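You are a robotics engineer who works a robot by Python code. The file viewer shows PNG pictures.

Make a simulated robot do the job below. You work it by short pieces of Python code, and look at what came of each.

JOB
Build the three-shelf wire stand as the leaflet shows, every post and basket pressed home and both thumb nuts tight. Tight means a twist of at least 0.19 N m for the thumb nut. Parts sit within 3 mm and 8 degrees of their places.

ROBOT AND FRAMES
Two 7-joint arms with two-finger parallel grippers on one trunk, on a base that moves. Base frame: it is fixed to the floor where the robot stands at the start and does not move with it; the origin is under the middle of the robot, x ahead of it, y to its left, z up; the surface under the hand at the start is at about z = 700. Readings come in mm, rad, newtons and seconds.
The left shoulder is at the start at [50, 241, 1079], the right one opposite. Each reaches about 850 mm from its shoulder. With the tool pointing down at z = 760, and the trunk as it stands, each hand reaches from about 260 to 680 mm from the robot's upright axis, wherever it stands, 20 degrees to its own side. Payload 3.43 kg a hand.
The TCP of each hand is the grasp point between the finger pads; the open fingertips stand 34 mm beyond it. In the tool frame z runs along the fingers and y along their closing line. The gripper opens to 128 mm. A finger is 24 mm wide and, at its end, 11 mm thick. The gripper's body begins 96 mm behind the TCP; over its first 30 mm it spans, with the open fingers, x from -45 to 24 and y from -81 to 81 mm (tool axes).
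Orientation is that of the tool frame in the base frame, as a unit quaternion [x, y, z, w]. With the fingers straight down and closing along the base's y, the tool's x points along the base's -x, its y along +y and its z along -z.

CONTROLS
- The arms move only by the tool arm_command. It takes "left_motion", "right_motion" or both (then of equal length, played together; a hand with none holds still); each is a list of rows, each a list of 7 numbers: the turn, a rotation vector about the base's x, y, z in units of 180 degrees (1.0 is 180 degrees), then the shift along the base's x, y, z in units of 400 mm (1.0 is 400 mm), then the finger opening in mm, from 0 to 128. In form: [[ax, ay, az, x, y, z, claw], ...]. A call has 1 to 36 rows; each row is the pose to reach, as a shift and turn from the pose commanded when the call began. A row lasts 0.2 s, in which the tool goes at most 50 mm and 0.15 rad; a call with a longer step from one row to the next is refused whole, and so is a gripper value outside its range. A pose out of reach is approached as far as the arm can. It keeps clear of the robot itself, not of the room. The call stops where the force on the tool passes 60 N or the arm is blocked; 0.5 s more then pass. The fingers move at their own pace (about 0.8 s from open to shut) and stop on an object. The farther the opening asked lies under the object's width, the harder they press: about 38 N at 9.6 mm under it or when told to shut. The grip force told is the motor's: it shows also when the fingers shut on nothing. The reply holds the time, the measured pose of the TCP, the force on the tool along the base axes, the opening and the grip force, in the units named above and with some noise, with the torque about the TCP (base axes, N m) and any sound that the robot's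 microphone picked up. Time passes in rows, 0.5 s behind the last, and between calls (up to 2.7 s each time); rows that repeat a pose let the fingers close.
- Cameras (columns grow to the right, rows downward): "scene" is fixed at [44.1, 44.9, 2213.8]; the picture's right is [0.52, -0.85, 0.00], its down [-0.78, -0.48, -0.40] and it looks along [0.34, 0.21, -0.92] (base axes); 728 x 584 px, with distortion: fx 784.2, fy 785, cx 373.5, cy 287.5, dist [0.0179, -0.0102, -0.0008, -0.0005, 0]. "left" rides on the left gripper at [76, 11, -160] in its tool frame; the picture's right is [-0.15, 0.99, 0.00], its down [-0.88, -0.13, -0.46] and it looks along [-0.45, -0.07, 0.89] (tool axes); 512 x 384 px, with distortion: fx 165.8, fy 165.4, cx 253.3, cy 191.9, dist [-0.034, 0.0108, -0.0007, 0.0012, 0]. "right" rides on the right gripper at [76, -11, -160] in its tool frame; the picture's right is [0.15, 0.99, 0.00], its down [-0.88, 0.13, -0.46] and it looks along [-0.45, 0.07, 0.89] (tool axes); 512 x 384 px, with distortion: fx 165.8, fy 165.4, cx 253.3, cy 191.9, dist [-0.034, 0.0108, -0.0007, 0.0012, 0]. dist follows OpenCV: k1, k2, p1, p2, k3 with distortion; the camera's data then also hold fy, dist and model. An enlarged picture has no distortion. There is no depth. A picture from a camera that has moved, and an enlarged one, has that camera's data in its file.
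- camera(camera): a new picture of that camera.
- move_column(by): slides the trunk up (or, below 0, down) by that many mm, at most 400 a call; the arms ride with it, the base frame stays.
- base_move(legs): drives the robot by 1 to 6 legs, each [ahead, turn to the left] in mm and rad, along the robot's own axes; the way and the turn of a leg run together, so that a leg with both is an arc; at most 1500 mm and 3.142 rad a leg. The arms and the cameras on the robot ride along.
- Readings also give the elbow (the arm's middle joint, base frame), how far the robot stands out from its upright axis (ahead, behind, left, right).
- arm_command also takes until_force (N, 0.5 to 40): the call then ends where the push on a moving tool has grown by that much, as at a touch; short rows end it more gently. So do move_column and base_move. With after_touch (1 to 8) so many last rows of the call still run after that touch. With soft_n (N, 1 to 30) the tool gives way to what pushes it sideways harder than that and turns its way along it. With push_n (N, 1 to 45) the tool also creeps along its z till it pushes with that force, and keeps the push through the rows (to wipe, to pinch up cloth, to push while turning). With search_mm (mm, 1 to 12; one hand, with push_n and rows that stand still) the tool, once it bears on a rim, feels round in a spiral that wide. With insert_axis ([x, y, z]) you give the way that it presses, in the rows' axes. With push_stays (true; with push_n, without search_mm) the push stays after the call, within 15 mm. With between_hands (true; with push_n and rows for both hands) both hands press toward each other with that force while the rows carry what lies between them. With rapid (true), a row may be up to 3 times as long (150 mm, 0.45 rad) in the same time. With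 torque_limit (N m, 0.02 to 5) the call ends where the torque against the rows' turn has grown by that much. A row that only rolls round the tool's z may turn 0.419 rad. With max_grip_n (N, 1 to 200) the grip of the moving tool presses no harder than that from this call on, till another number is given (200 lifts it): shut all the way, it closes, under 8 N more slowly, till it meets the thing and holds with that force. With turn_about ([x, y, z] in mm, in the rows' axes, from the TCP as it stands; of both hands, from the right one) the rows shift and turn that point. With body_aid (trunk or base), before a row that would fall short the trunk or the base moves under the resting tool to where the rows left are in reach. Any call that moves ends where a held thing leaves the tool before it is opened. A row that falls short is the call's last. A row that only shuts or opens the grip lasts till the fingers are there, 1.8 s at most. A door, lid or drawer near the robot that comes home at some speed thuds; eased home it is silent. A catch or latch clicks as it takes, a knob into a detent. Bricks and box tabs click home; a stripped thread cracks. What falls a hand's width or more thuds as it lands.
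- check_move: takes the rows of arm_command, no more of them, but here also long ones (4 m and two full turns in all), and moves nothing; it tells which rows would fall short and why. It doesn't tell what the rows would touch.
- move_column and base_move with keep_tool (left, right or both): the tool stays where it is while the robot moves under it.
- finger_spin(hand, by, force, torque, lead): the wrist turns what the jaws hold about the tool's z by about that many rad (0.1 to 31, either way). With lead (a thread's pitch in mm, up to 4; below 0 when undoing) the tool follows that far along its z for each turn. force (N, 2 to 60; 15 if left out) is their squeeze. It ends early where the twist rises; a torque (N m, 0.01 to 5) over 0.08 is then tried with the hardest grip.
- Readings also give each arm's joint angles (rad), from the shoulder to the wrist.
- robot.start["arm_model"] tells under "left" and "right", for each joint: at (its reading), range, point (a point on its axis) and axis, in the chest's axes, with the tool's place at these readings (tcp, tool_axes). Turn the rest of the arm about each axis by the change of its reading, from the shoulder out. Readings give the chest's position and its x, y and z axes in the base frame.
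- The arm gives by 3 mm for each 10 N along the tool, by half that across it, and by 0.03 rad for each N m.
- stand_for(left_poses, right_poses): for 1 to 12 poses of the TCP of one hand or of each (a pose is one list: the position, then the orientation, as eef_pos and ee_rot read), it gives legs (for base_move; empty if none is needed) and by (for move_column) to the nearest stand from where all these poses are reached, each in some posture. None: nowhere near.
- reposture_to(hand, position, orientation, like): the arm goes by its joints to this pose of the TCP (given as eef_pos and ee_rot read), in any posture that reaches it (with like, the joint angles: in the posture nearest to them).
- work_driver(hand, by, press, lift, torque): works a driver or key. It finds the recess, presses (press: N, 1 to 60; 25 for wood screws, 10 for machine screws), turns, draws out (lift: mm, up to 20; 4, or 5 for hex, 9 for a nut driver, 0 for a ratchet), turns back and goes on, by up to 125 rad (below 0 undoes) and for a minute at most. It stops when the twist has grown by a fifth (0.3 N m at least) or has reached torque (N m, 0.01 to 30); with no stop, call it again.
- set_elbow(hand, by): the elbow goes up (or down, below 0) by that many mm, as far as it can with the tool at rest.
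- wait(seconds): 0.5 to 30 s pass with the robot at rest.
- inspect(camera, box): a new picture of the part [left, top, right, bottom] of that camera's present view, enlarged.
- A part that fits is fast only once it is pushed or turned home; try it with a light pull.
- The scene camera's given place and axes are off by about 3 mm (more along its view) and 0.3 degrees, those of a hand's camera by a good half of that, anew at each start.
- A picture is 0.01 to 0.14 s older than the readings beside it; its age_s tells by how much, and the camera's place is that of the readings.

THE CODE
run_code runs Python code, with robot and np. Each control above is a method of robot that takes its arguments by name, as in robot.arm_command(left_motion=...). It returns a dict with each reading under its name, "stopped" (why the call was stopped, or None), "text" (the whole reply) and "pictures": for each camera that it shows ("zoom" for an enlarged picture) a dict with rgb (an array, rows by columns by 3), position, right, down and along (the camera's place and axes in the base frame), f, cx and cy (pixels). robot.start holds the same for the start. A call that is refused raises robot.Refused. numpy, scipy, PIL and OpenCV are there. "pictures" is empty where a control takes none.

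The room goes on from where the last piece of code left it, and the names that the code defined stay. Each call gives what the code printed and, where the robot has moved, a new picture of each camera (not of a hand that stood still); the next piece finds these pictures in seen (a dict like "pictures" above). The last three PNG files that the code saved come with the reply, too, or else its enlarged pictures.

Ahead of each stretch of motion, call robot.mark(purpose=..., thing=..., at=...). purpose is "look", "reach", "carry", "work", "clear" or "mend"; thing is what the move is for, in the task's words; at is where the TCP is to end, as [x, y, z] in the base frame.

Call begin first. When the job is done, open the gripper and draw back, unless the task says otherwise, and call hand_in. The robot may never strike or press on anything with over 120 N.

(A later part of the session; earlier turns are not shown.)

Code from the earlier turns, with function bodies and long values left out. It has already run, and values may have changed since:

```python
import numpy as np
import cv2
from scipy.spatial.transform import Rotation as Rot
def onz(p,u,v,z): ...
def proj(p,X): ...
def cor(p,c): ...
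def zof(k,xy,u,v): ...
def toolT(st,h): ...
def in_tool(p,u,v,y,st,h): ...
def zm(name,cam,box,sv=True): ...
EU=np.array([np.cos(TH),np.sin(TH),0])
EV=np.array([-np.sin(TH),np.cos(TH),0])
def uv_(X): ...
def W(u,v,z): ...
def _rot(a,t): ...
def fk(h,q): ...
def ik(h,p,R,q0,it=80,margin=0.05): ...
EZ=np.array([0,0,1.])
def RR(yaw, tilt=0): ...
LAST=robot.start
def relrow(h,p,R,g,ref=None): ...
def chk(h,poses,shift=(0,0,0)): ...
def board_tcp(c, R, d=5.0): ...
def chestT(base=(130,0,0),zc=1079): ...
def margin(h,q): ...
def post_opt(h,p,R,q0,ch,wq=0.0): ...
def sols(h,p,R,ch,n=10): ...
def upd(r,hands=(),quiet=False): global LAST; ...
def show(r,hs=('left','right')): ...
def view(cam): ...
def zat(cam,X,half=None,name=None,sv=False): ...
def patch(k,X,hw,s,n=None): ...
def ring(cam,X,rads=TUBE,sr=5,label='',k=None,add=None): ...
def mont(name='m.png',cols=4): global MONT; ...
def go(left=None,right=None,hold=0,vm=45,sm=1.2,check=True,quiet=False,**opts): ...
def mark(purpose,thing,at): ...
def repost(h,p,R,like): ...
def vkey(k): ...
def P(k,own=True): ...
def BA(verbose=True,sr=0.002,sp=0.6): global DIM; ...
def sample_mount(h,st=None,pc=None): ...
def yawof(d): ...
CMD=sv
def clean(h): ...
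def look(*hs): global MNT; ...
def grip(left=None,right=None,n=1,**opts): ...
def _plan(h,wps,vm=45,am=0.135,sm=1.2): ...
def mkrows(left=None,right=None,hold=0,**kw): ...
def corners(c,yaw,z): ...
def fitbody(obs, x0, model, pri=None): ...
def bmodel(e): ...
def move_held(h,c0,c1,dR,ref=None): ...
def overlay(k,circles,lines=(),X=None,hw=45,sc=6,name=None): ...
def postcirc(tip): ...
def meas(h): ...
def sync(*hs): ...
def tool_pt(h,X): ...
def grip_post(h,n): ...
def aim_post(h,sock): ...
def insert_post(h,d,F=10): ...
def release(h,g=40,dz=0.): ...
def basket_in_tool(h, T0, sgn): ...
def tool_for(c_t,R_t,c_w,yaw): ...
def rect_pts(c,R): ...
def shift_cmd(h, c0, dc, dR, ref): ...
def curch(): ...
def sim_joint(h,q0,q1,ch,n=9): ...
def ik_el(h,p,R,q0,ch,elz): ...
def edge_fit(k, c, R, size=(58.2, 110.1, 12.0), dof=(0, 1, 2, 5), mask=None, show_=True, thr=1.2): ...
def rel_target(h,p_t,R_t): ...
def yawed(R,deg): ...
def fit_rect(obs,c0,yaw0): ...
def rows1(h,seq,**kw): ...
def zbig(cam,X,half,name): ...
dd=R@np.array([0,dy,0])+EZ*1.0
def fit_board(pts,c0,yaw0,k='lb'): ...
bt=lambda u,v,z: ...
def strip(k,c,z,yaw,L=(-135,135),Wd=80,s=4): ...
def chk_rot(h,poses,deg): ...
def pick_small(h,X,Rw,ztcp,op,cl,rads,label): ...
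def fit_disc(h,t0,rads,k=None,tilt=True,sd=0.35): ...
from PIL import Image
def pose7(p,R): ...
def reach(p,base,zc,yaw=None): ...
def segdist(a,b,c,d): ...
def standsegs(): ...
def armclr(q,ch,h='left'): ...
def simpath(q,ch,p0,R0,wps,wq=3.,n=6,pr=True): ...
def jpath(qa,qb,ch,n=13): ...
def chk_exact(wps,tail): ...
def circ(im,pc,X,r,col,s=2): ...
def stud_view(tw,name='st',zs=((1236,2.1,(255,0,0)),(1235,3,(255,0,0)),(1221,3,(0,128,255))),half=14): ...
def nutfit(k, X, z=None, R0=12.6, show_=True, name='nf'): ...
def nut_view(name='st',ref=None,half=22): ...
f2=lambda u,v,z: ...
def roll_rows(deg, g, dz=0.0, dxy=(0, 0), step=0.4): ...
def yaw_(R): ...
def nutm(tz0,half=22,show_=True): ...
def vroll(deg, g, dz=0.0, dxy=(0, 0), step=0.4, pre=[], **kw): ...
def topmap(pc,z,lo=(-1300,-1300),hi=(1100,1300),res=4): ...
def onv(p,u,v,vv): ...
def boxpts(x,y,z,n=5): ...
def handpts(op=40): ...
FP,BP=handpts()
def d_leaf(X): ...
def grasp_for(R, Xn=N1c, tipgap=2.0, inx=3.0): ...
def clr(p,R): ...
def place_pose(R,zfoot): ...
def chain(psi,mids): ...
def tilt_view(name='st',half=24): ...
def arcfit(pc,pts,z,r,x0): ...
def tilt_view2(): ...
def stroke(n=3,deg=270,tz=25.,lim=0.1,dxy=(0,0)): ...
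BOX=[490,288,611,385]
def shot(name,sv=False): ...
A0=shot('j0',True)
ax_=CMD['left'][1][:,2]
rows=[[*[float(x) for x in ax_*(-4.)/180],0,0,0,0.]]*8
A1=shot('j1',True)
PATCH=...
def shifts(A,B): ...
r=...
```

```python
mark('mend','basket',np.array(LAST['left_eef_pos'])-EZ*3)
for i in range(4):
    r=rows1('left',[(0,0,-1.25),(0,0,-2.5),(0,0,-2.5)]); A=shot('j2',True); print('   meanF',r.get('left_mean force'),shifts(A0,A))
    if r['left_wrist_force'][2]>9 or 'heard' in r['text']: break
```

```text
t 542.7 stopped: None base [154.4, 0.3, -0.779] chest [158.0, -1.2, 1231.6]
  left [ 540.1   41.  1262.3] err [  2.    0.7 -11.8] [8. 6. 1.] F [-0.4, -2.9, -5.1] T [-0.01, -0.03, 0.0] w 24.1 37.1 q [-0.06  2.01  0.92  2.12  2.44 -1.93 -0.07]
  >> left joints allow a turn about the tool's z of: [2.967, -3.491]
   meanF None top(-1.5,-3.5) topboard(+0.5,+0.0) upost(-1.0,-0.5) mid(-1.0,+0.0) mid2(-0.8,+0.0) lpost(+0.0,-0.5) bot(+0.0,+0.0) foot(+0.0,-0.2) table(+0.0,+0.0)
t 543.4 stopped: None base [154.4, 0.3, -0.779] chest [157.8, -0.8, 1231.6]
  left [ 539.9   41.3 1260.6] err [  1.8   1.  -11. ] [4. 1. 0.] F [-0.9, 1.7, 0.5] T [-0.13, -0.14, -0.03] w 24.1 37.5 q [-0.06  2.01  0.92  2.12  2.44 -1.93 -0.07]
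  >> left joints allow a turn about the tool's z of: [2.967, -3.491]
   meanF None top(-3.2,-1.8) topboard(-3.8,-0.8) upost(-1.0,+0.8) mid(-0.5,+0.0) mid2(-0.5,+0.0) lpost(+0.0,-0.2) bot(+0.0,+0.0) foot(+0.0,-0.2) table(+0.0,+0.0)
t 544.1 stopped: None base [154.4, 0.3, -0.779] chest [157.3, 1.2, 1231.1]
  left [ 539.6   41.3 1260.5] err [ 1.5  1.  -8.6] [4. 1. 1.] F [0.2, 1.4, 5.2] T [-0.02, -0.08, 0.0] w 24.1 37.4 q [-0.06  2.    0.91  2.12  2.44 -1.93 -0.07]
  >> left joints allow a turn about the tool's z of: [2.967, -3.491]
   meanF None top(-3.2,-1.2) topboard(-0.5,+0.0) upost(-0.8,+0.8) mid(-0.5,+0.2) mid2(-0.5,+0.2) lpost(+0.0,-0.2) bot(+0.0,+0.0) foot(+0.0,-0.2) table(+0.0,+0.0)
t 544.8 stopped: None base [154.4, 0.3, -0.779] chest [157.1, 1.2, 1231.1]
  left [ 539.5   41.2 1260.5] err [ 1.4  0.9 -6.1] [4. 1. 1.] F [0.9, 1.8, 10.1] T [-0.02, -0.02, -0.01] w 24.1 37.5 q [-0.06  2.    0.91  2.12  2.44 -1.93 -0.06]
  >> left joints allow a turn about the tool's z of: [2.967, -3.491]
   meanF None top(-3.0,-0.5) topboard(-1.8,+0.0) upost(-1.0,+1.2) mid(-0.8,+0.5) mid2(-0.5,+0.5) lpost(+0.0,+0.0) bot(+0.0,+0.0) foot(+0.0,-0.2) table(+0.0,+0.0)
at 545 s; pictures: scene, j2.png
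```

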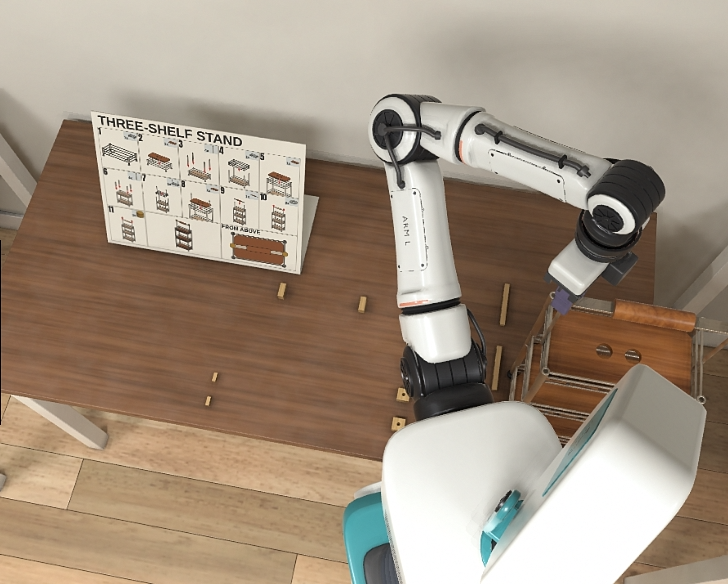

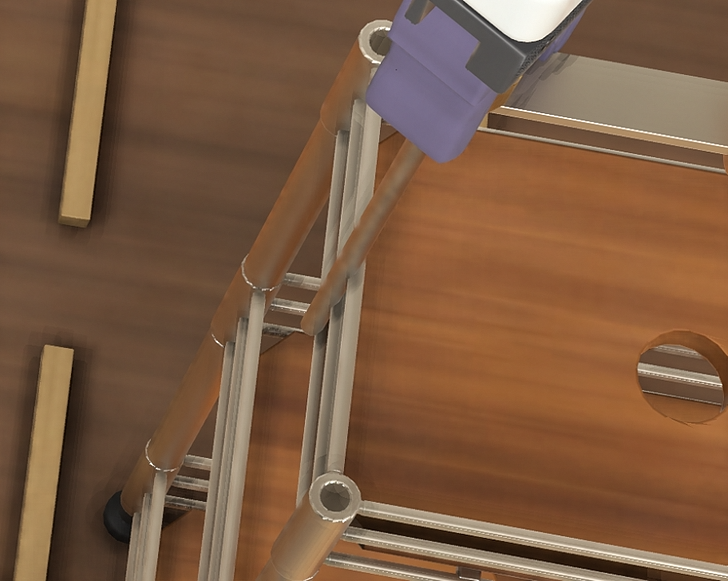

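```python
SLn=np.array([539.6,41.0,0]); RQ=RR(50,-55); zq=RQ[:,2]
PQ=SLn+EZ*1165-zq*22
cur=np.array(LAST['left_eef_pos']); 
test=[(cur+EZ*24,RR(-100)),(cur+EZ*20+(EU*0.87+EV*0.48)*55,RR(-20,-15)),(PQ-zq*75+EZ*15,RR(35,-50)),(PQ-zq*40,RQ),(PQ,RQ),(PQ+EZ*8,RQ)]
sv=CMD['left'][0].copy(); CMD['left'][0]=cur.copy()
print(chk('left',test))
_=simpath(LAST['left_joint angles'],curch(),cur,CMD['left'][1],test)
CMD['left'][0]=sv
# the hand's clearance from the stand along that path
def standd(X):
    S=standsegs(); d=np.full(len(X),1e9)
    for a,b_ in S:
        t=np.clip((X-a)@(b_-a)/((b_-a)@(b_-a)),0,1); d=np.minimum(d,np.linalg.norm(X-a-t[:,None]*(b_-a),axis=1))
    return d
pp,Rp=cur,CMD['left'][1]
for p_,R_ in test:
    rv=Rot.from_matrix(R_@Rp.T).as_rotvec(); o=[]
    for s in (0.25,.5,.75,1):
        Rs=Rot.from_rotvec(rv*s).as_matrix()@Rp; ps=pp+(p_-pp)*s; o.append((round(standd(ps+FP@Rs.T).min()),round(standd(ps+BP@Rs.T).min())))
    print(o); pp,Rp=p_,R_
```

```text
every row is in reach
   [ 518. -158.] 1272 [ 0.25  2.23  0.49  2.08  2.53 -1.79 -0.28] e 0.0 el [590. 124.] 1427 [201, 263]
   [ 518. -158.] 1284 [ 0.26  2.27  0.49  2.04  2.56 -1.8  -0.28] e 0.0 el [582. 123.] 1435 [201, 273]
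   [ 542. -144.] 1282 [ 0.25  2.32  0.34  1.96  2.58 -1.87  0.26] e 0.0 el [573. 119.] 1446 [201, 273]
   [ 565. -131.] 1280 [ 0.26  2.34  0.17  1.86  2.62 -1.91  0.81] e 0.0 el [572. 120.] 1446 [202, 277]
   [ 576. -125.] 1258 [ 0.34  2.16 -0.08  1.79  2.74 -1.92  1.17] e 0.0 el [605. 137.] 1399 [201, 276]
   [ 587. -120.] 1236 [ 0.89  1.94 -0.61  1.78  2.78 -1.88  1.65] e 0.0 el [625. 178.] 1307 [202, 289]
   [ 575. -127.] 1218 [ 1.32  1.92 -0.97  1.88  2.72 -1.78  1.81] e 0.0 el [621. 196.] 1265 [203, 278]
   [ 562. -133.] 1201 [ 1.66  1.98 -1.27  1.99  2.66 -1.68  1.93] e 0.0 el [609. 212.] 1228 [203, 264]
   [ 548. -141.] 1189 [ 1.84  1.97 -1.43  2.06  2.61 -1.66  2.  ] e 0.0 el [612. 207.] 1206 [203, 246]
   [ 533. -149.] 1178 [ 1.96  1.97 -1.54  2.12  2.57 -1.62  2.04] e 0.0 el [613. 204.] 1193 [203, 227]
   [ 533. -149.] 1182 [ 2.04  1.97 -1.58  2.12  2.56 -1.64  2.07] e 0.0 el [616. 199.] 1185 [203, 228]
   [ 533. -149.] 1186 [ 2.09  1.96 -1.6   2.11  2.56 -1.66  2.1 ] e 0.0 el [618. 196.] 1181 [203, 229]
[(14, 127), (13, 133), (14, 139), (18, 145)]
[(14, 141), (10, 137), (14, 133), (25, 135)]
[(22, 137), (25, 143), (33, 151), (43, 158)]
[(37, 150), (33, 141), (29, 132), (25, 124)]
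[(20, 114), (19, 105), (19, 95), (19, 86)]
[(19, 87), (19, 87), (19, 88), (19, 88)]
at 545 s; pictures: scene
```

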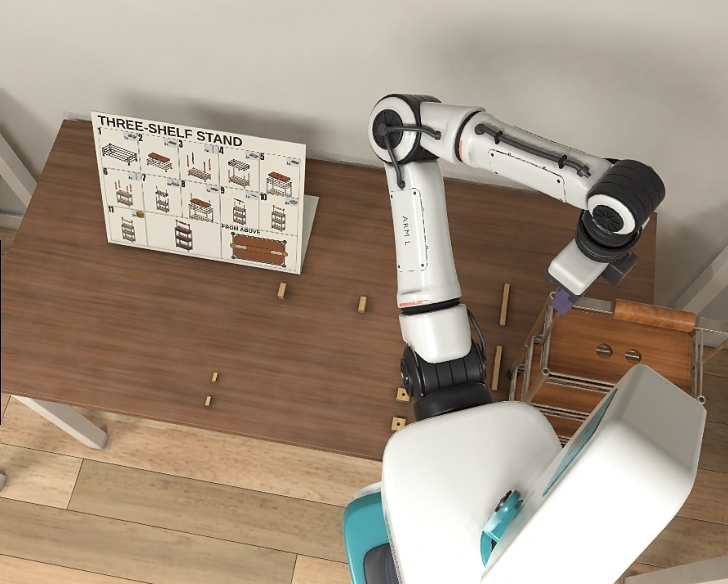

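```python
mark('mend','basket',PQ)
r=robot.arm_command(left_motion=[[0,0,0,0,0,4/400,0.],[0,0,0,0,0,5.5/400,0.],[0,0,0,0,0,6/400,40.],[0,0,0,0,0,6/400,40.],[0,0,0,0,0,6/400,40.]]); CMD['left'][2]=40; upd(r,('left',),quiet=True); show(r,['left'])
look('left'); sync('left'); zbig('left',clean('left')[0]-EZ*33,30,'nutL_done')
cur=CMD['left'][0].copy(); top_=np.r_[cur[:2],1294.]
wps=[(top_,RR(-100),40,16),(top_+(EU*0.87+EV*0.48)*58-EZ*3,RR(-20,-15),40),(PQ-zq*75+EZ*15,RR(35,-50),36),(PQ-zq*45,RQ,34,18)]
r=go(left=wps)
look('left'); zbig('left',SLn+EZ*1165,50,'rod'); A=shot('j3',True)
```

```text
t 546.3 stopped: None base [154.4, 0.3, -0.779] chest [157.7, 1.1, 1230.9]
  left [ 539.2   42.1 1263.1] err [0. 0. 0.] [0. 0. 0.] F [-0.3, -0.9, 0.6] T [0.0, -0.01, -0.02] w 40.2 0.0 q [-0.06  2.01  0.91  2.12  2.44 -1.93 -0.07]
  >> left joints allow a turn about the tool's z of: [2.967, -3.491]
t 551.8 stopped: None base [154.4, 0.3, -0.779] chest [157.2, 0.6, 1231.0]
  left [ 576.    82.4 1202.5] err [ 1.12 -0.64 -0.93] [-7.  6.  0.] F [0.3, -0.5, 0.2] T [0.03, -0.06, 0.02] w 34.2 0.0 q [ 1.03  2.14 -0.94  1.99  2.86 -1.57  1.61]
  >> left joints allow a turn about the tool's z of: [5.236, -1.396]
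at 552 s; pictures: scene, left, nutL_done.png, rod.png, j3.png
```

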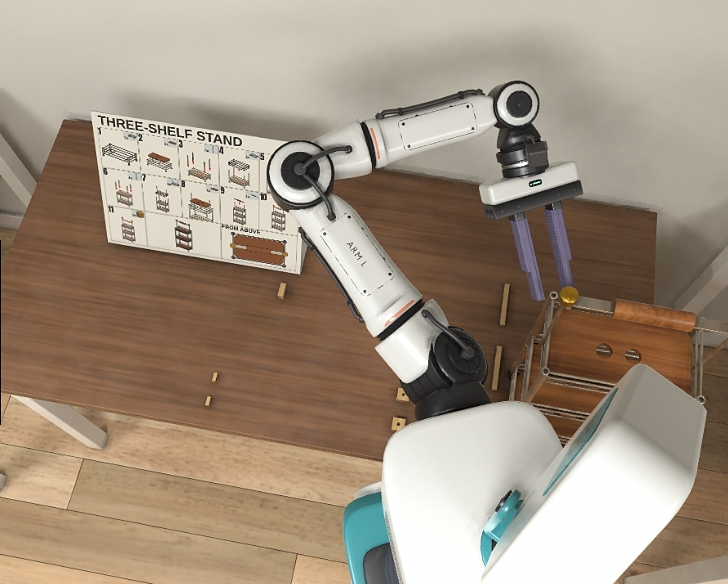

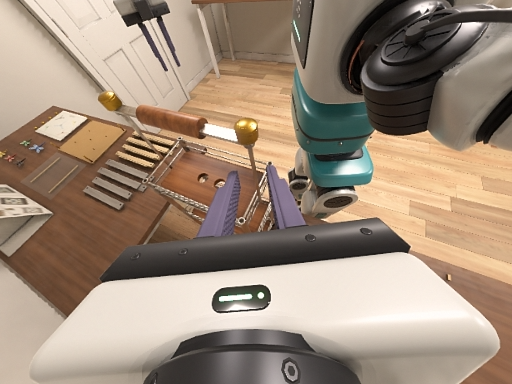

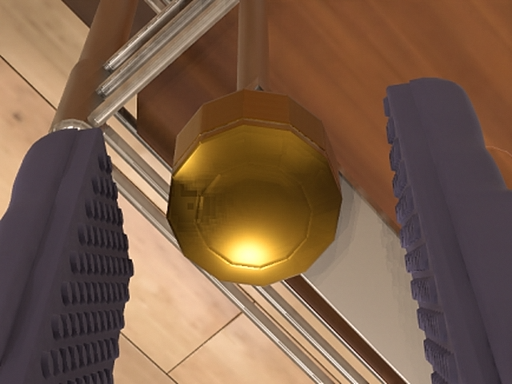

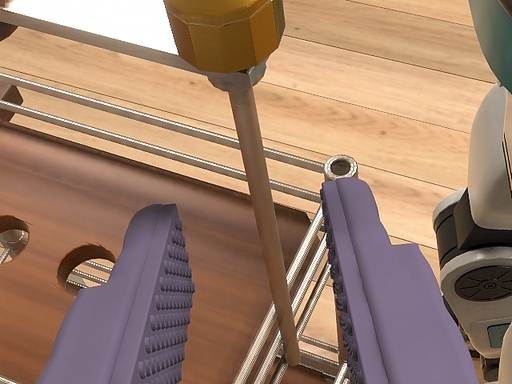

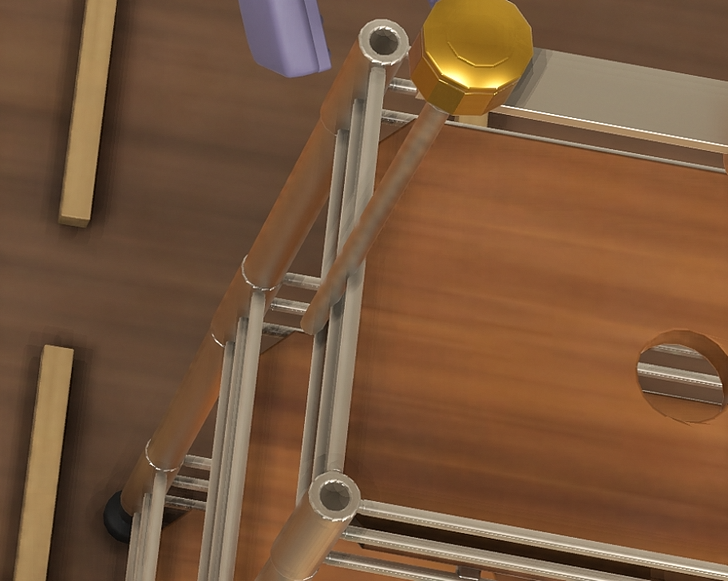

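```python
def rod_y(k,X,w=5.0,zs=(-12,0,12),name=None):
    # lateral offset (along tool y) of an upright rod near X: strongest symmetric edge pair
    pc=P(k,False); p,R=clean('left'); f=cv2.GaussianBlur(np.sqrt(pc['rgb'].astype(np.float32)),(0,0),0.8)
    ys=np.arange(-14,14.01,0.1); zz=np.linspace(min(zs),max(zs),40); Yg,Zg=np.meshgrid(ys,zz)
    Xs=X+Yg.reshape(-1,1)*R[:,1]+Zg.reshape(-1,1)*EZ; q=proj(pc,Xs).astype(np.float32)
    im=cv2.remap(f,q[:,0].reshape(Yg.shape),q[:,1].reshape(Yg.shape),cv2.INTER_LINEAR)
    e=np.median(np.linalg.norm(np.gradient(im,axis=1),axis=2),axis=0); best=max((min(e[i],e[j])+0.3*(e[i]+e[j]),ys[i],ys[j]) for i in range(len(ys)) for j in range(i+int(w*8),min(len(ys),i+int(w*14))))
    y=(best[1]+best[2])/2; print('edges',round(best[1],1),round(best[2],1)); 
    if name: Image.fromarray(cv2.resize((im**2).astype(np.uint8),(843,300))).save(name)
    return X+y*R[:,1]
Xr=rod_y('rod',SLn+EZ*1185,w=6,zs=(-15,15),name='ry.png'); print(Xr,tool_pt('left',Xr))
p,R=clean('left'); Xg=np.r_[Xr[:2],1165.]; d=Xg-R@np.array([0,-0.2,22])-p; print(d,R.T@d)
print(chk('left',[(CMD['left'][0]+d,CMD['left'][1]),(CMD['left'][0]+d+EZ*8,CMD['left'][1])]))
```

```text
edges -2.5 3.5
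[ 539.22   41.32 1185.  ] [17.56  1.39 56.66]
[-26.03 -28.41 -25.22] [ 1.1   1.59 46.02]
every row is in reach
at 552 s; pictures: scene, ry.png
```

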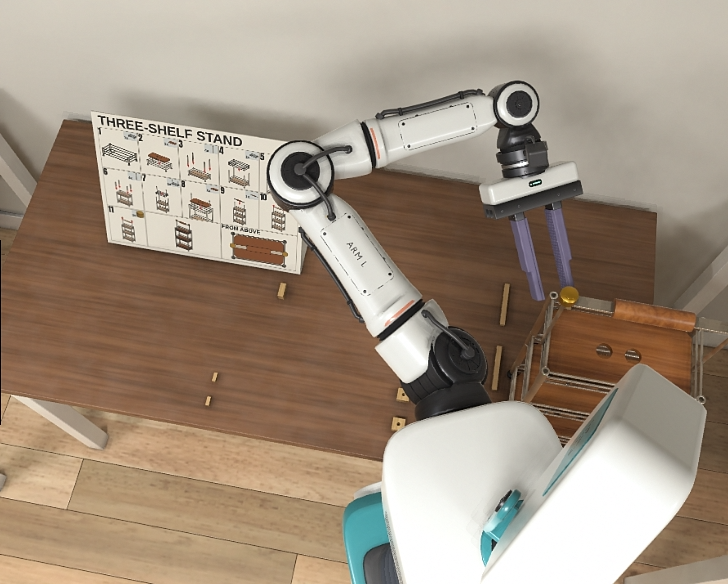

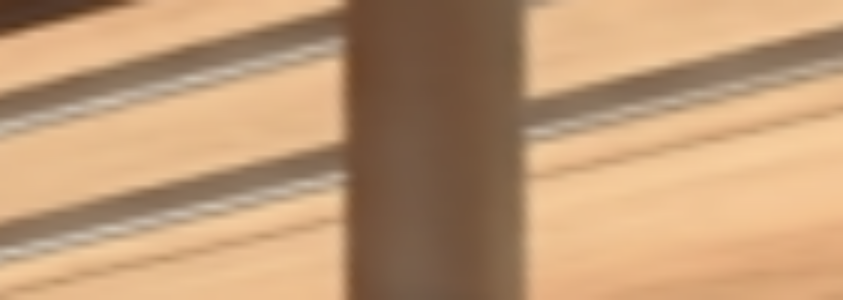

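```python
r=go(left=[(CMD['left'][0]+d,CMD['left'][1],20,12)],until_force=6)
look('left'); k=zat('left',Xg+EZ*10,half=30); Xr=rod_y(k,Xg+EZ*8,w=6,zs=(-10,12),name='ry.png'); t=tool_pt('left',Xr); print(t)
assert not r['stopped'] and abs(t[1])<4
dd=clean('left')[1]@np.array([0,t[1]+0.2,0])
r=robot.arm_command(left_motion=[[0,0,0,*[float(x) for x in dd/400],0.]]*8,max_grip_n=7); CMD['left'][0]=CMD['left'][0]+dd; CMD['left'][2]=0; upd(r,quiet=True); show(r,['left'])
A=shot('j3',True); print(shifts(A0,A))
```

```text
t 554.1 stopped: None base [154.4, 0.3, -0.779] chest [157.1, 0.5, 1230.9]
  left [ 549.7   51.9 1178.9] err [ 0.85 -2.73  0.69] [-3. -1. -3.] F [-0.8, -0.1, -0.7] T [-0.02, -0.03, 0.01] w 20.2 0.0 q [ 1.09  2.12 -1.    2.14  2.81 -1.43  1.66]
  >> left joints allow a turn about the tool's z of: [5.236, -1.396]
edges 3.7 11.0
[ 5.97  6.37 16.66]
Traceback (most recent call last):
  File "code211", line 4, in <module>
    assert not r['stopped'] and abs(t[1])<4
           ^^^^^^^^^^^^^^^^^^^^^^^^^^^^^^^^
AssertionError
at 554 s; pictures: scene, left, ry.png
```

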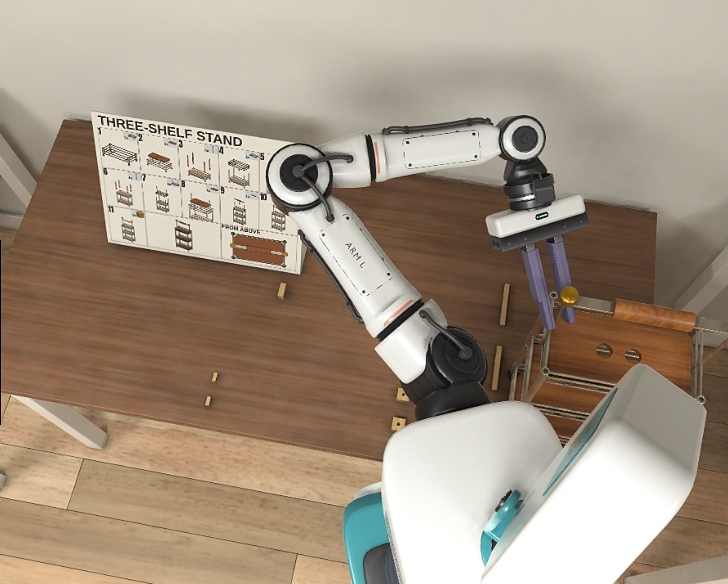

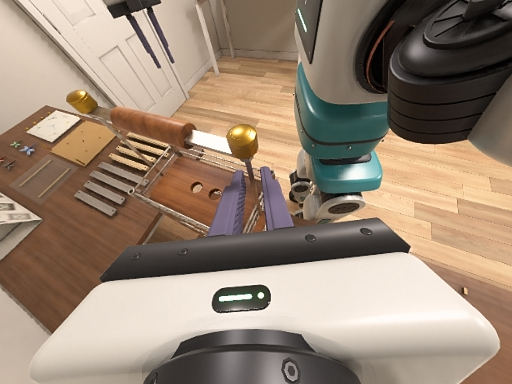

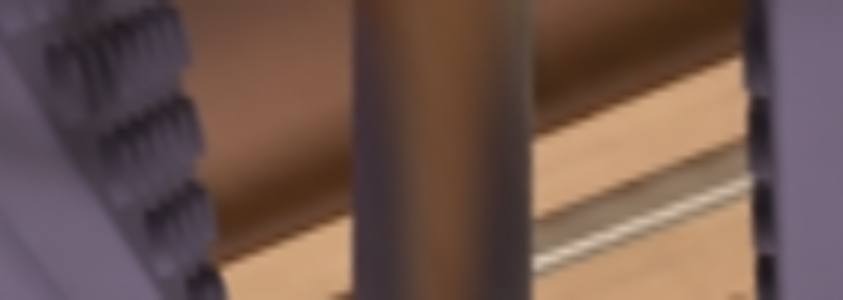

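```python
r=grip(left=0,max_grip_n=7,n=3)
A=shot('j3',True); print(shifts(A0,A))
```

```text
t 556.2 stopped: None base [154.4, 0.3, -0.779] chest [157.2, 0.2, 1230.9]
  left [ 549.8   51.6 1178.8] err [ 0.95 -3.03  0.59] [-2.  1.  1.] F [1.4, -2.3, 0.3] T [0.03, -0.01, 0.04] w 6.0 8.6 q [ 1.09  2.13 -1.    2.14  2.81 -1.43  1.66]
  >> left joints allow a turn about the tool's z of: [5.236, -1.396]
  >> heard: snap
top(-1.2,+0.0) topboard(-1.0,+0.0) upost(-1.0,-0.2) mid(-1.2,+0.2) mid2(-1.2,+0.2) lpost(-0.5,+0.2) bot(+0.0,+0.0) foot(+0.0,-0.2) table(+0.0,+0.0)
at 556 s; pictures: scene, left, j3.png
```

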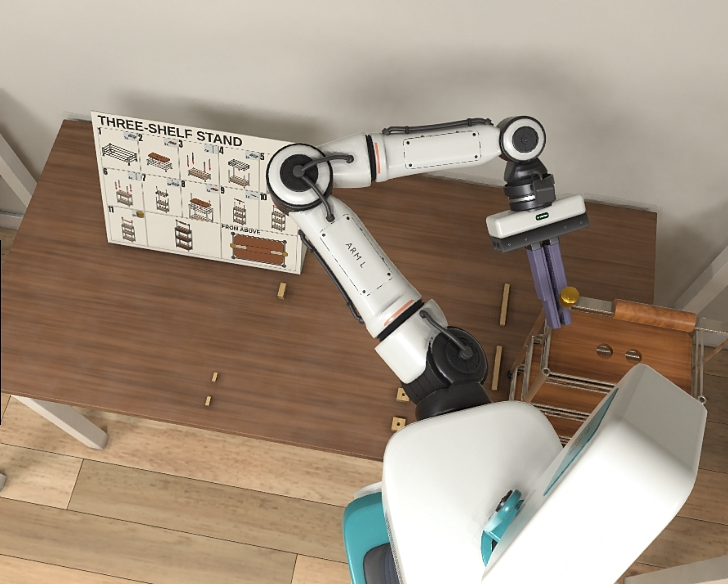

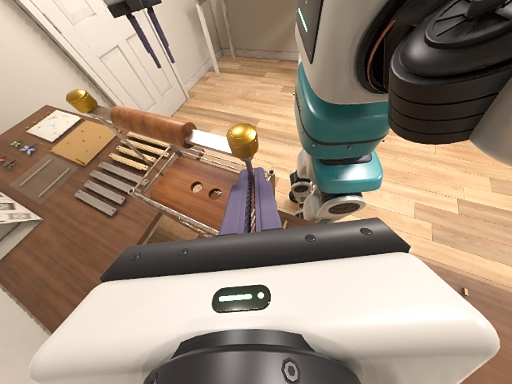

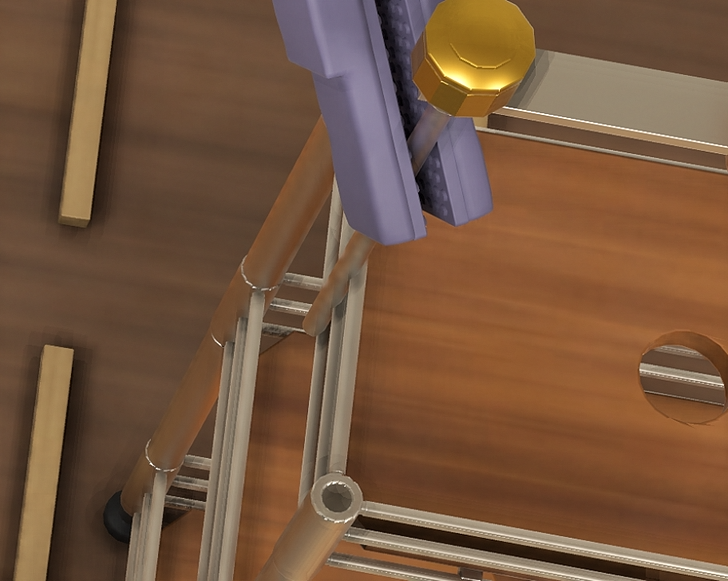

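```python
evn=np.array([-81.9,217.2,0]); evn/=np.linalg.norm(evn); eun=np.array([evn[1],-evn[0],0])
CT=np.array([539.4,41.2,0])+eun*62.1-evn*3.1; print(CT,uv_(CT))
cur=CMD['left'][0].copy()
def corner_path(psi,tl,zt_=930.,s0=3.0,C=None):
    C=CT if C is None else C
    R=RR(psi,tl); z=R[:,2]; hz=z*[1,1,0]/np.linalg.norm(z[:2]); Pg=C+hz*s0+EZ*zt_-z*36.5
    return R,z,hz,Pg
for psi,tl in ((66,-60),(66,-55),(60,-55),(66,-45),(55,-60)):
    R,z,hz,Pg=corner_path(psi,tl)
    test=[(cur-zq*55,RQ),(np.r_[(Pg-hz*62)[:2],1170],R),(Pg-hz*55+EZ*25,R),(Pg-z*30,R),(Pg,R),(Pg-z*60,R)]
    print(psi,tl,chk('left',test)[:150])
R,z,hz,Pg=corner_path(66,-55); test=[(cur-zq*55,RQ),(np.r_[(Pg-hz*62)[:2],1170],R),(Pg-hz*55+EZ*25,R),(Pg-z*30,R),(Pg,R)]
_=simpath(LAST['left_joint angles'],curch(),cur,CMD['left'][1],test)
FP26,_b=handpts(26); pp,Rp=cur,CMD['left'][1]
for p_,R_ in test:
    rv=Rot.from_matrix(R_@Rp.T).as_rotvec(); o=[]
    for s in (0.25,.5,.75,1):
        Rs=Rot.from_rotvec(rv*s).as_matrix()@Rp; ps=pp+(p_-pp)*s; o.append((round(standd(ps+FP26@Rs.T).min()),round(standd(ps+BP@Rs.T).min())))
    print(o); pp,Rp=p_,R_
```

```text
[598.6   60.21   0.  ] [ 579.58 -161.35]
66 -60 every row is in reach
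66 -55 every row is in reach
60 -55 every row is in reach
66 -45 every row is in reach
55 -60 every row is in reach
   [ 551. -138.] 1194 [ 1.67  1.98 -1.3   2.04  2.65 -1.64  1.94] e 0.0 el [607. 214.] 1225 [203, 252]
   [ 571. -127.] 1210 [ 1.82  1.95 -1.34  1.95  2.64 -1.76  2.  ] e 0.0 el [615. 204.] 1211 [203, 275]
   [ 607. -113.] 1190 [ 1.79  2.04 -1.37  1.89  2.58 -1.74  1.94] e 0.0 el [595. 224.] 1208 [203, 302]
   [643. -99.] 1170 [ 1.74  2.11 -1.4   1.83  2.53 -1.7   1.87] e 0.0 el [578. 239.] 1210 [203, 329]
   [ 640. -101.] 1073 [ 1.76  2.17 -1.72  1.87  2.43 -1.54  1.64] e 0.0 el [565. 247.] 1199 [203, 301]
   [ 638. -104.] 976 [ 1.78  2.13 -2.04  1.8   2.38 -1.36  1.4 ] e 0.0 el [573. 240.] 1191 [203, 277]
   [ 627. -114.] 972 [ 1.76  2.12 -2.05  1.85  2.38 -1.3   1.41] e 0.0 el [576. 239.] 1194 [203, 262]
   [ 616. -125.] 968 [ 1.74  2.11 -2.07  1.89  2.38 -1.25  1.42] e 0.0 el [579. 237.] 1197 [203, 247]
   [ 607. -134.] 960 [ 1.73  2.09 -2.1   1.91  2.39 -1.19  1.41] e 0.0 el [583. 233.] 1199 [203, 234]
   [ 599. -142.] 951 [ 1.71  2.06 -2.13  1.93  2.4  -1.12  1.4 ] e 0.0 el [589. 229.] 1202 [203, 222]
[(12, 97), (13, 110), (20, 124), (29, 137)]
[(45, 152), (63, 167), (71, 182), (80, 197)]
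[(55, 182), (52, 160), (50, 150), (48, 137)]
[(41, 129), (34, 121), (27, 114), (20, 106)]
[(16, 99), (13, 91), (12, 84), (12, 77)]
at 556 s; pictures: scene
```

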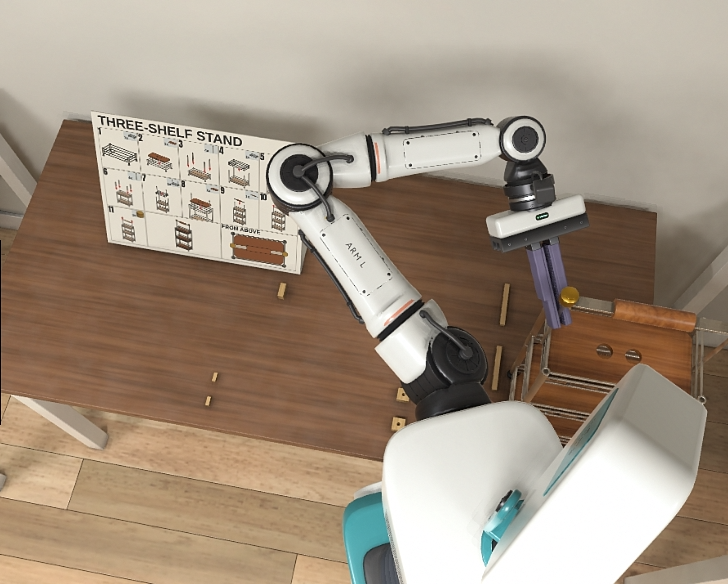

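```python
RT,zt_,hz,Pg=corner_path(66,-55)
mark('mend','basket',Pg)
r=grip(left=26); look('left'); sync('left'); cur=CMD['left'][0].copy()
wps=[(cur-zq*55,RQ,26,22),(np.r_[(Pg-hz*66)[:2],1165],RT,28),(Pg-hz*58+EZ*28,RT,28),(Pg-zt_*32,RT,28,14)]
r=go(left=wps)
look('left'); zbig('left',CT+EZ*925,44,'tube'); A=shot('j3',True); print(shifts(A0,A))
```

```text
t 556.8 stopped: None base [154.4, 0.3, -0.779] chest [157.1, 0.4, 1230.9]
  left [ 548.6   54.2 1178.5] err [-0.25 -0.43  0.29] [-4.  0.  2.] F [1.3, 0.8, -0.4] T [0.0, 0.01, 0.0] w 26.0 0.0 q [ 1.09  2.13 -1.    2.14  2.82 -1.43  1.66]
  >> left joints allow a turn about the tool's z of: [5.236, -1.396]
t 559.9 stopped: None base [154.4, 0.3, -0.779] chest [156.4, -0.0, 1225.4]
  left [621.1 108.6 969.1] err [ 0.9  -0.13 -0.19] [ 2. -2. -6.] F [-0.2, 0.0, 0.1] T [0.05, -0.01, 0.0] w 27.9 0.1 q [ 1.27  2.04 -1.81  1.9   2.63 -1.11  1.22]
  >> left joints allow a turn about the tool's z of: [4.712, -1.92]
top(-0.8,+0.0) topboard(-0.5,+0.0) upost(+0.0,-1.2) mid(-0.8,+0.2) mid2(-0.8,+0.2) lpost(+0.0,-0.2) bot(+0.0,+0.0) foot(+0.0,-0.2) table(+0.0,+0.0)
at 560 s; pictures: scene, left, tube.png, j3.png
```

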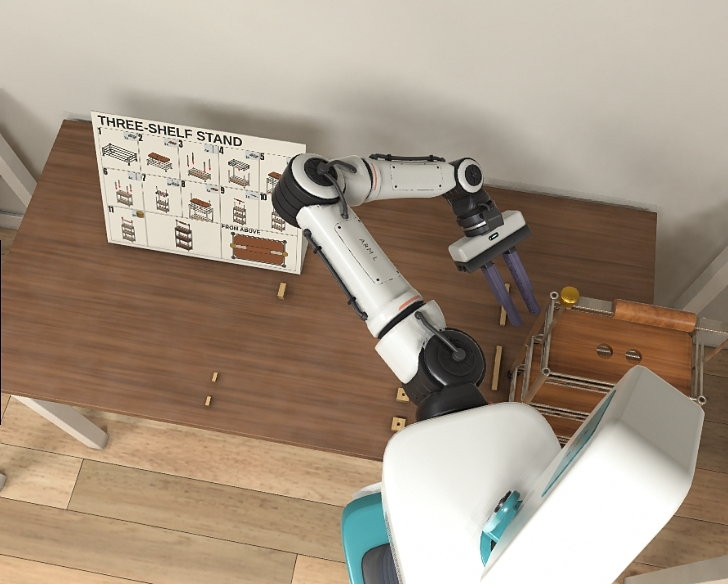

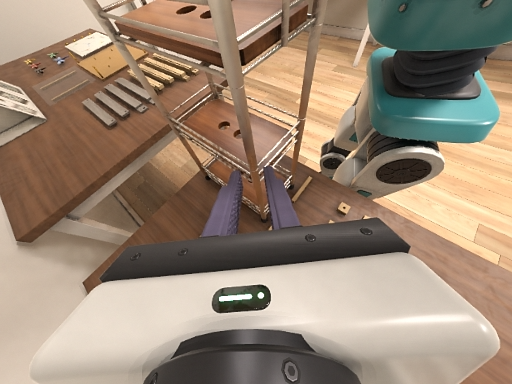

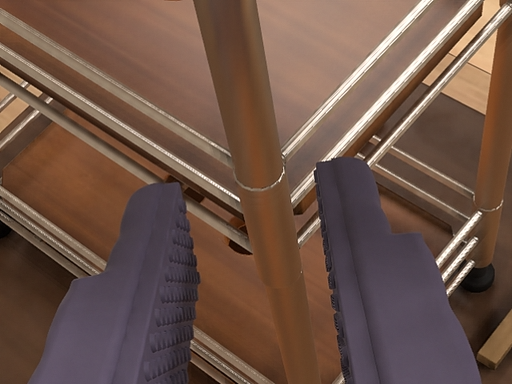

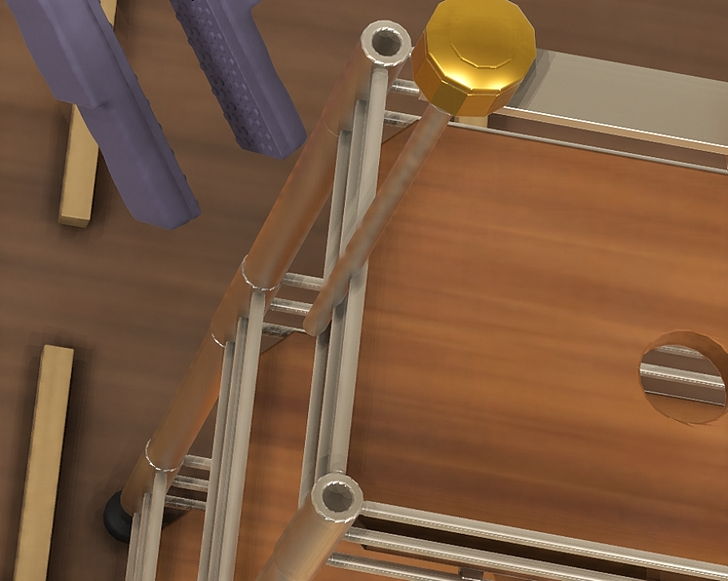

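```python
pc=P('tube',False); Xa=onz(pc,234,174,934); Xb=onz(pc,285,168,934); Xc=onz(pc,261,190,934); ctr=(Xa+Xb)/2; print(ctr,np.linalg.norm(Xa-Xb),Xc,CT,tool_pt('left',ctr))
Cn=np.r_[ctr[:2],0]
RT,zt_,hz,Pg=corner_path(66,-55,C=Cn,zt_=929.,s0=2.0)
pg,Rg=rel_target('left',Pg,RT); print(pg-CMD['left'][0])
r=go(left=[(pg-zt_*10,Rg,25,9),(pg,Rg,25,3)],until_force=3.5)
look('left'); zbig('left',Cn+EZ*930,30,'tube'); print(tool_pt('left',ctr))
```

```text
[596.93  61.56 934.  ] 12.620560901478294 [599.38  66.68 934.  ] [598.6   60.21   0.  ] [ 2.12  1.25 64.87]
[-12.17 -23.5  -19.58]
t 562.8 stopped: None base [154.4, 0.3, -0.779] chest [156.5, -0.0, 1225.4]
  left [608.3  85.4 949.5] err [ 0.27  0.17 -0.21] [ 2. -1. -2.] F [-0.3, -0.7, 0.3] T [0.03, 0.01, 0.03] w 25.5 0.1 q [ 1.26  2.   -1.87  1.95  2.63 -0.99  1.21]
  >> left joints allow a turn about the tool's z of: [4.712, -1.92]
[ 3.39  1.06 31.59]
at 563 s; pictures: scene, left, tube.png
```

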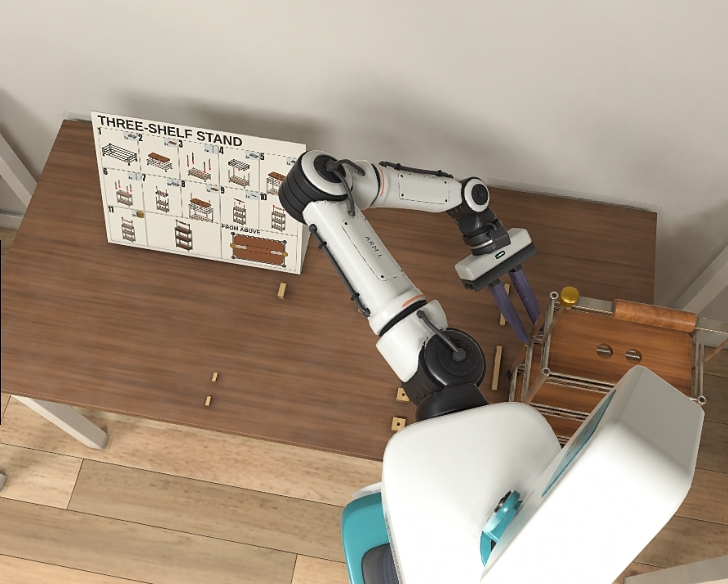

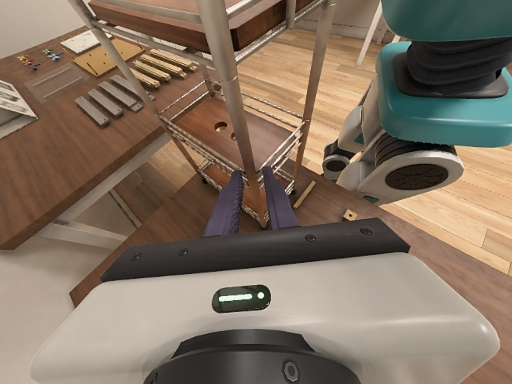

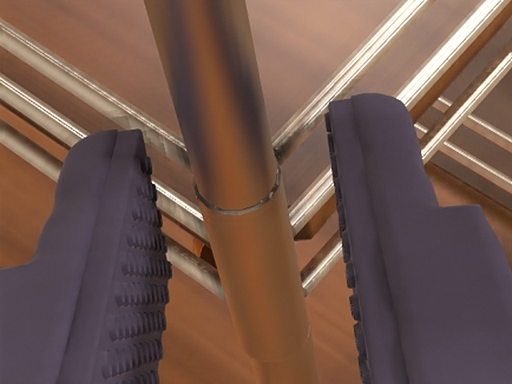

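```python
pc=P('tube',False); ctr=(onz(pc,195,185,934)+onz(pc,282,174,934))/2; t=tool_pt('left',ctr); print(ctr,t,np.linalg.norm(onz(pc,195,185,934)-onz(pc,282,174,934)))
assert abs(t[1])<3
dd=clean('left')[1]@np.array([0,t[1]+0.2,0])-EZ*1.0
r=robot.arm_command(left_motion=[[0,0,0,*[float(x) for x in dd/400],0.]]*9,max_grip_n=7); CMD['left'][0]=CMD['left'][0]+dd; CMD['left'][2]=0; upd(r,quiet=True); show(r,['left'])
look('left'); zbig('left',Cn+EZ*930,30,'tube'); A=shot('j3',True); print(shifts(A0,A))
```

```text
[598.38  60.55 934.  ] [ 3.58 -0.67 31.87] 12.803240323363038
t 564.8 stopped: None base [154.4, 0.3, -0.779] chest [156.3, -0.1, 1225.4]
  left [608.9  84.6 949. ] err [ 0.44 -0.44  0.29] [ 2. -2. -3.] F [-1.0, -0.1, 0.1] T [-0.04, 0.03, -0.04] w 13.0 8.2 q [ 1.26  1.99 -1.87  1.95  2.64 -0.99  1.2 ]
  >> left joints allow a turn about the tool's z of: [4.712, -1.92]
  >> heard: snap
top(-0.8,+1.5) topboard(-0.2,+1.5) upost(+2.5,-3.8) mid(+10.0,+3.5) mid2(-0.8,+1.0) lpost(+0.0,-0.2) bot(+0.0,+0.0) foot(+0.0,-0.2) table(+0.0,+0.0)
at 565 s; pictures: scene, left, tube.png, j3.png
```

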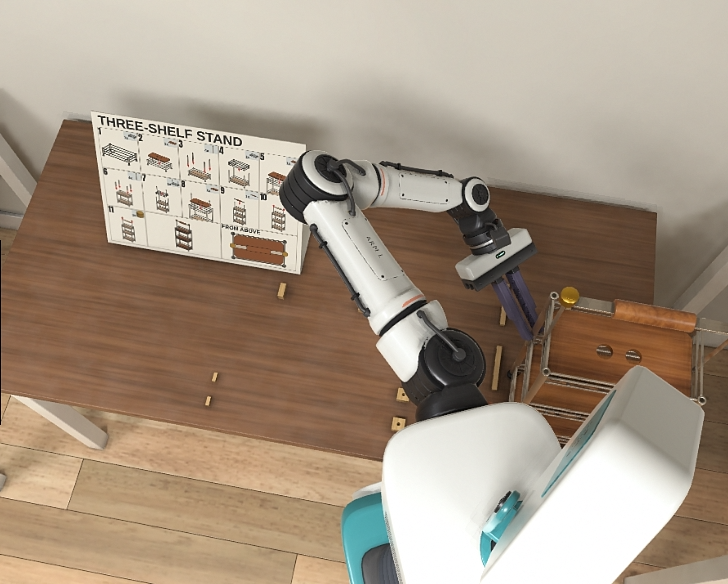

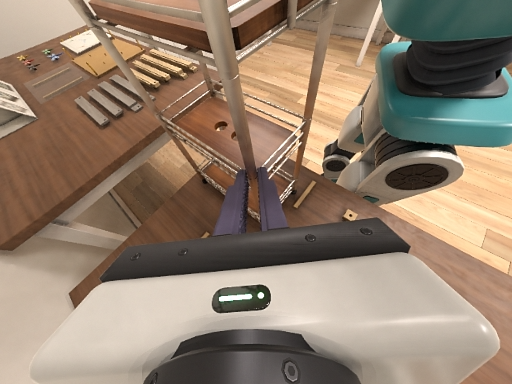

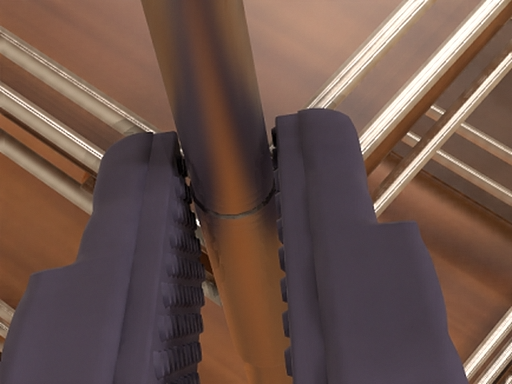

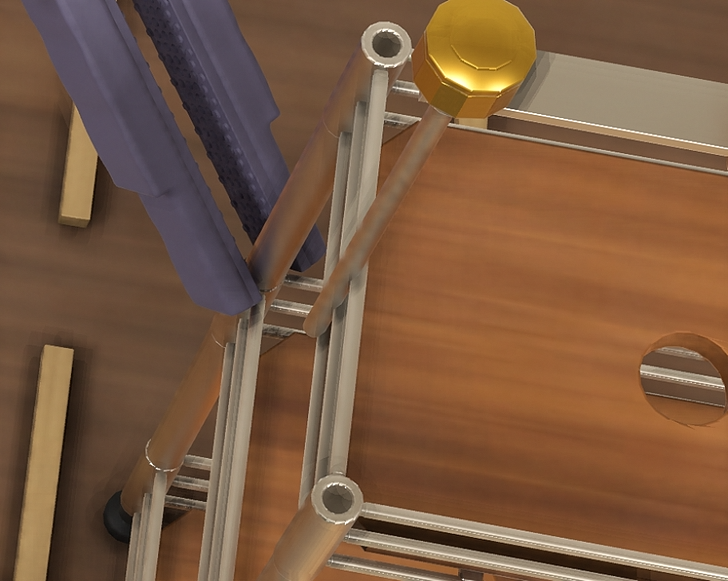

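```python
cur=CMD['left'][0].copy(); Rg=CMD['left'][1]; pend=cur-hz*135+EZ*75
mark('clear','basket',pend)
print(chk('left',[(cur-zt_*35,Rg),(pend,Rg)]))
r=grip(left=27)
r=go(left=[(cur-zt_*30,Rg,27,12),(pend,Rg,60)],max_grip_n=200)
look('left','scene','right'); A=shot('j3',False); print(shifts(A0,A))
zm('fin_l','left',[120,20,400,230]); zm('fin_s','scene',[495,275,728,462]); zm('leaf','scene',[85,105,315,289])
```

```text
every row is in reach
t 565.4 stopped: None base [154.4, 0.3, -0.779] chest [156.4, -0.0, 1225.4]
  left [609.1  84.6 949. ] err [ 0.64 -0.44  0.29] [ 2. -2. -3.] F [-0.2, -0.9, 0.1] T [-0.03, 0.01, -0.02] w 26.9 0.1 q [ 1.26  1.99 -1.87  1.95  2.64 -0.99  1.2 ]
  >> left joints allow a turn about the tool's z of: [4.712, -1.92]
t 567.3 stopped: None base [154.4, 0.3, -0.779] chest [158.0, -0.4, 1229.4]
  left [ 663.5  208.4 1024.9] err [0.13 0.03 1.19] [ 2. -1. -2.] F [0.4, -0.4, 0.0] T [0.0, 0.01, -0.01] w 60.0 0.1 q [ 1.28  2.1  -1.69  1.57  2.66 -1.51  1.16]
  >> left joints allow a turn about the tool's z of: [4.538, -1.92]
top(-0.8,+1.5) topboard(-0.2,+1.5) upost(+0.0,+0.5) mid(-0.8,+1.8) mid2(-0.5,+1.2) lpost(+0.0,-0.2) bot(+0.0,+0.0) foot(+0.0,-0.2) table(+0.0,+0.0)
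at 567 s; pictures: scene, left, fin_l.png, fin_s.png, leaf.png
```

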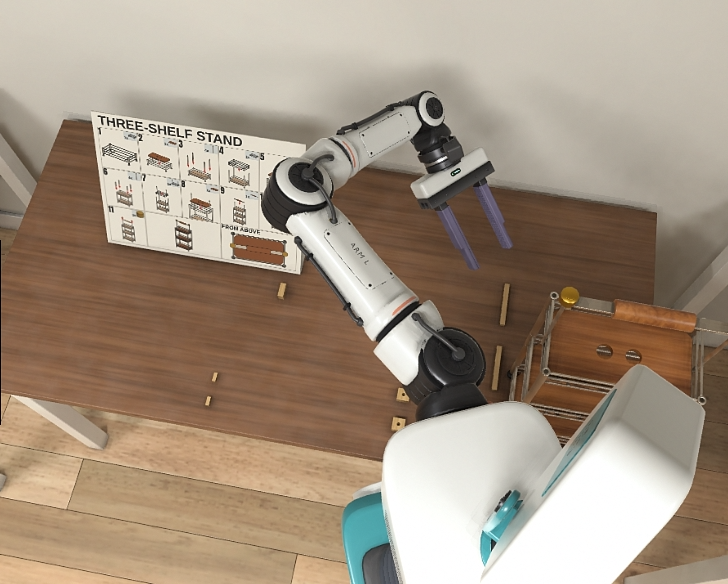

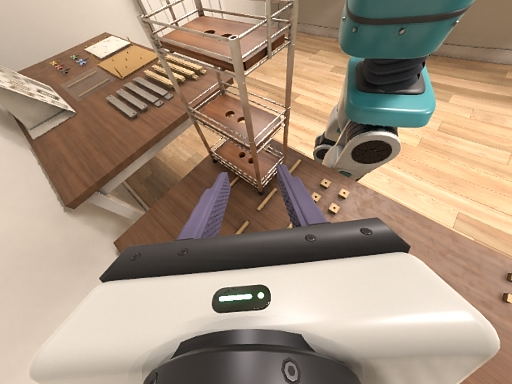

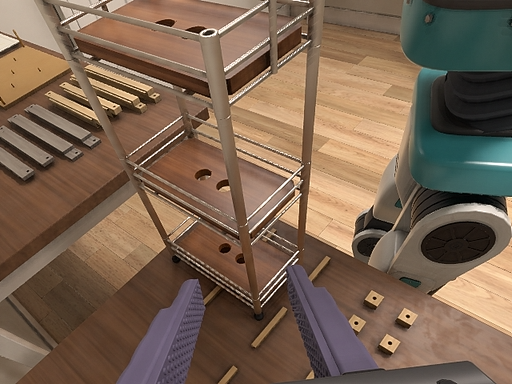

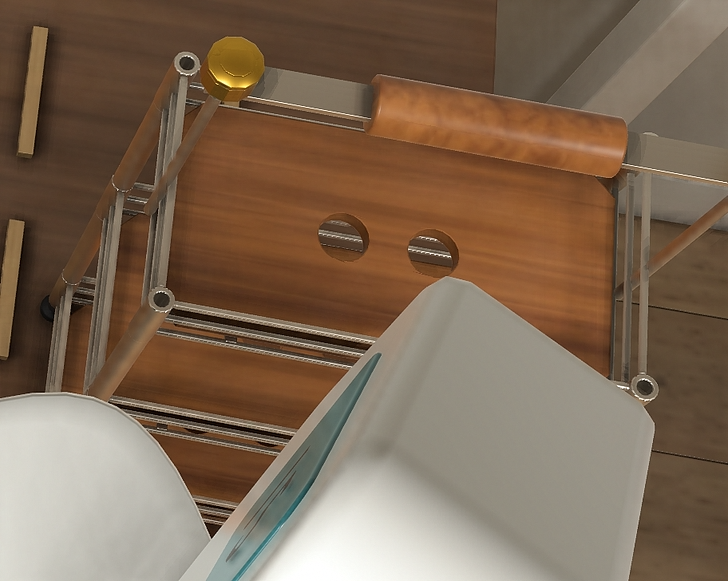

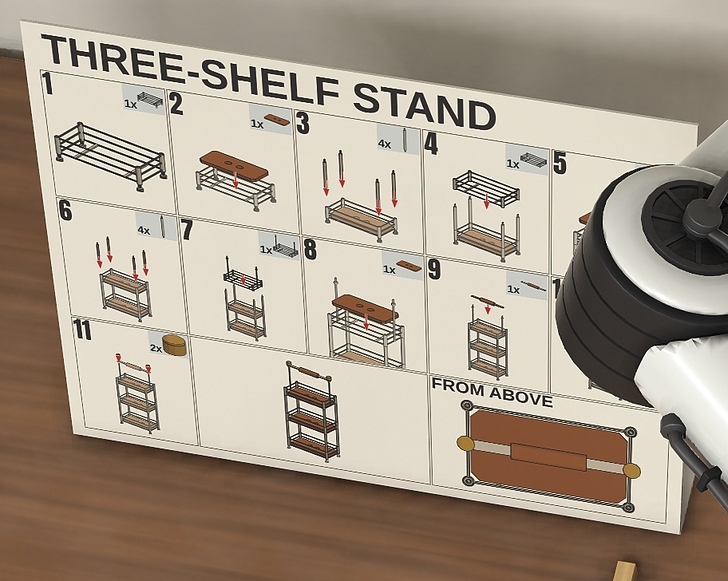

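```python
zm('c1','left',[135,0,305,110]); zm('c2','left',[170,85,300,183]); zm('c3','left',[200,130,300,205])
```

```text
at 567 s; pictures: c1.png, c2.png, c3.png
```

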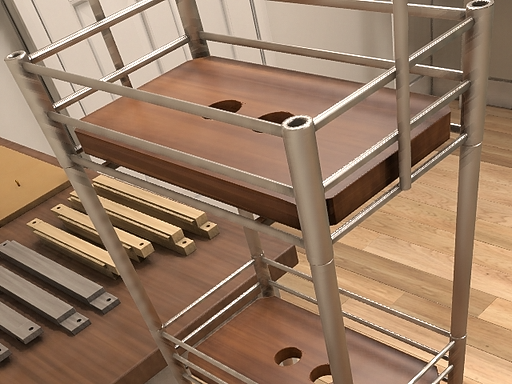

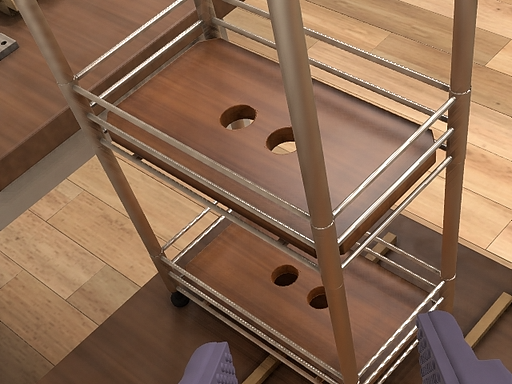

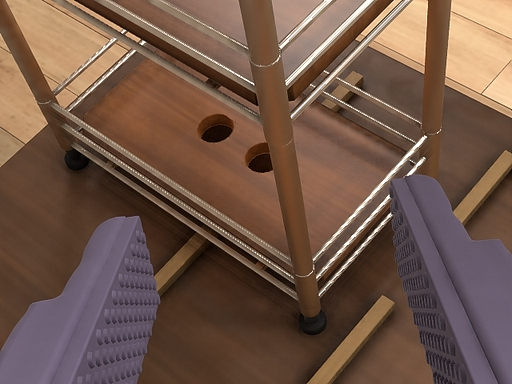

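Request:
hand_in()

```text
Handed in.
```

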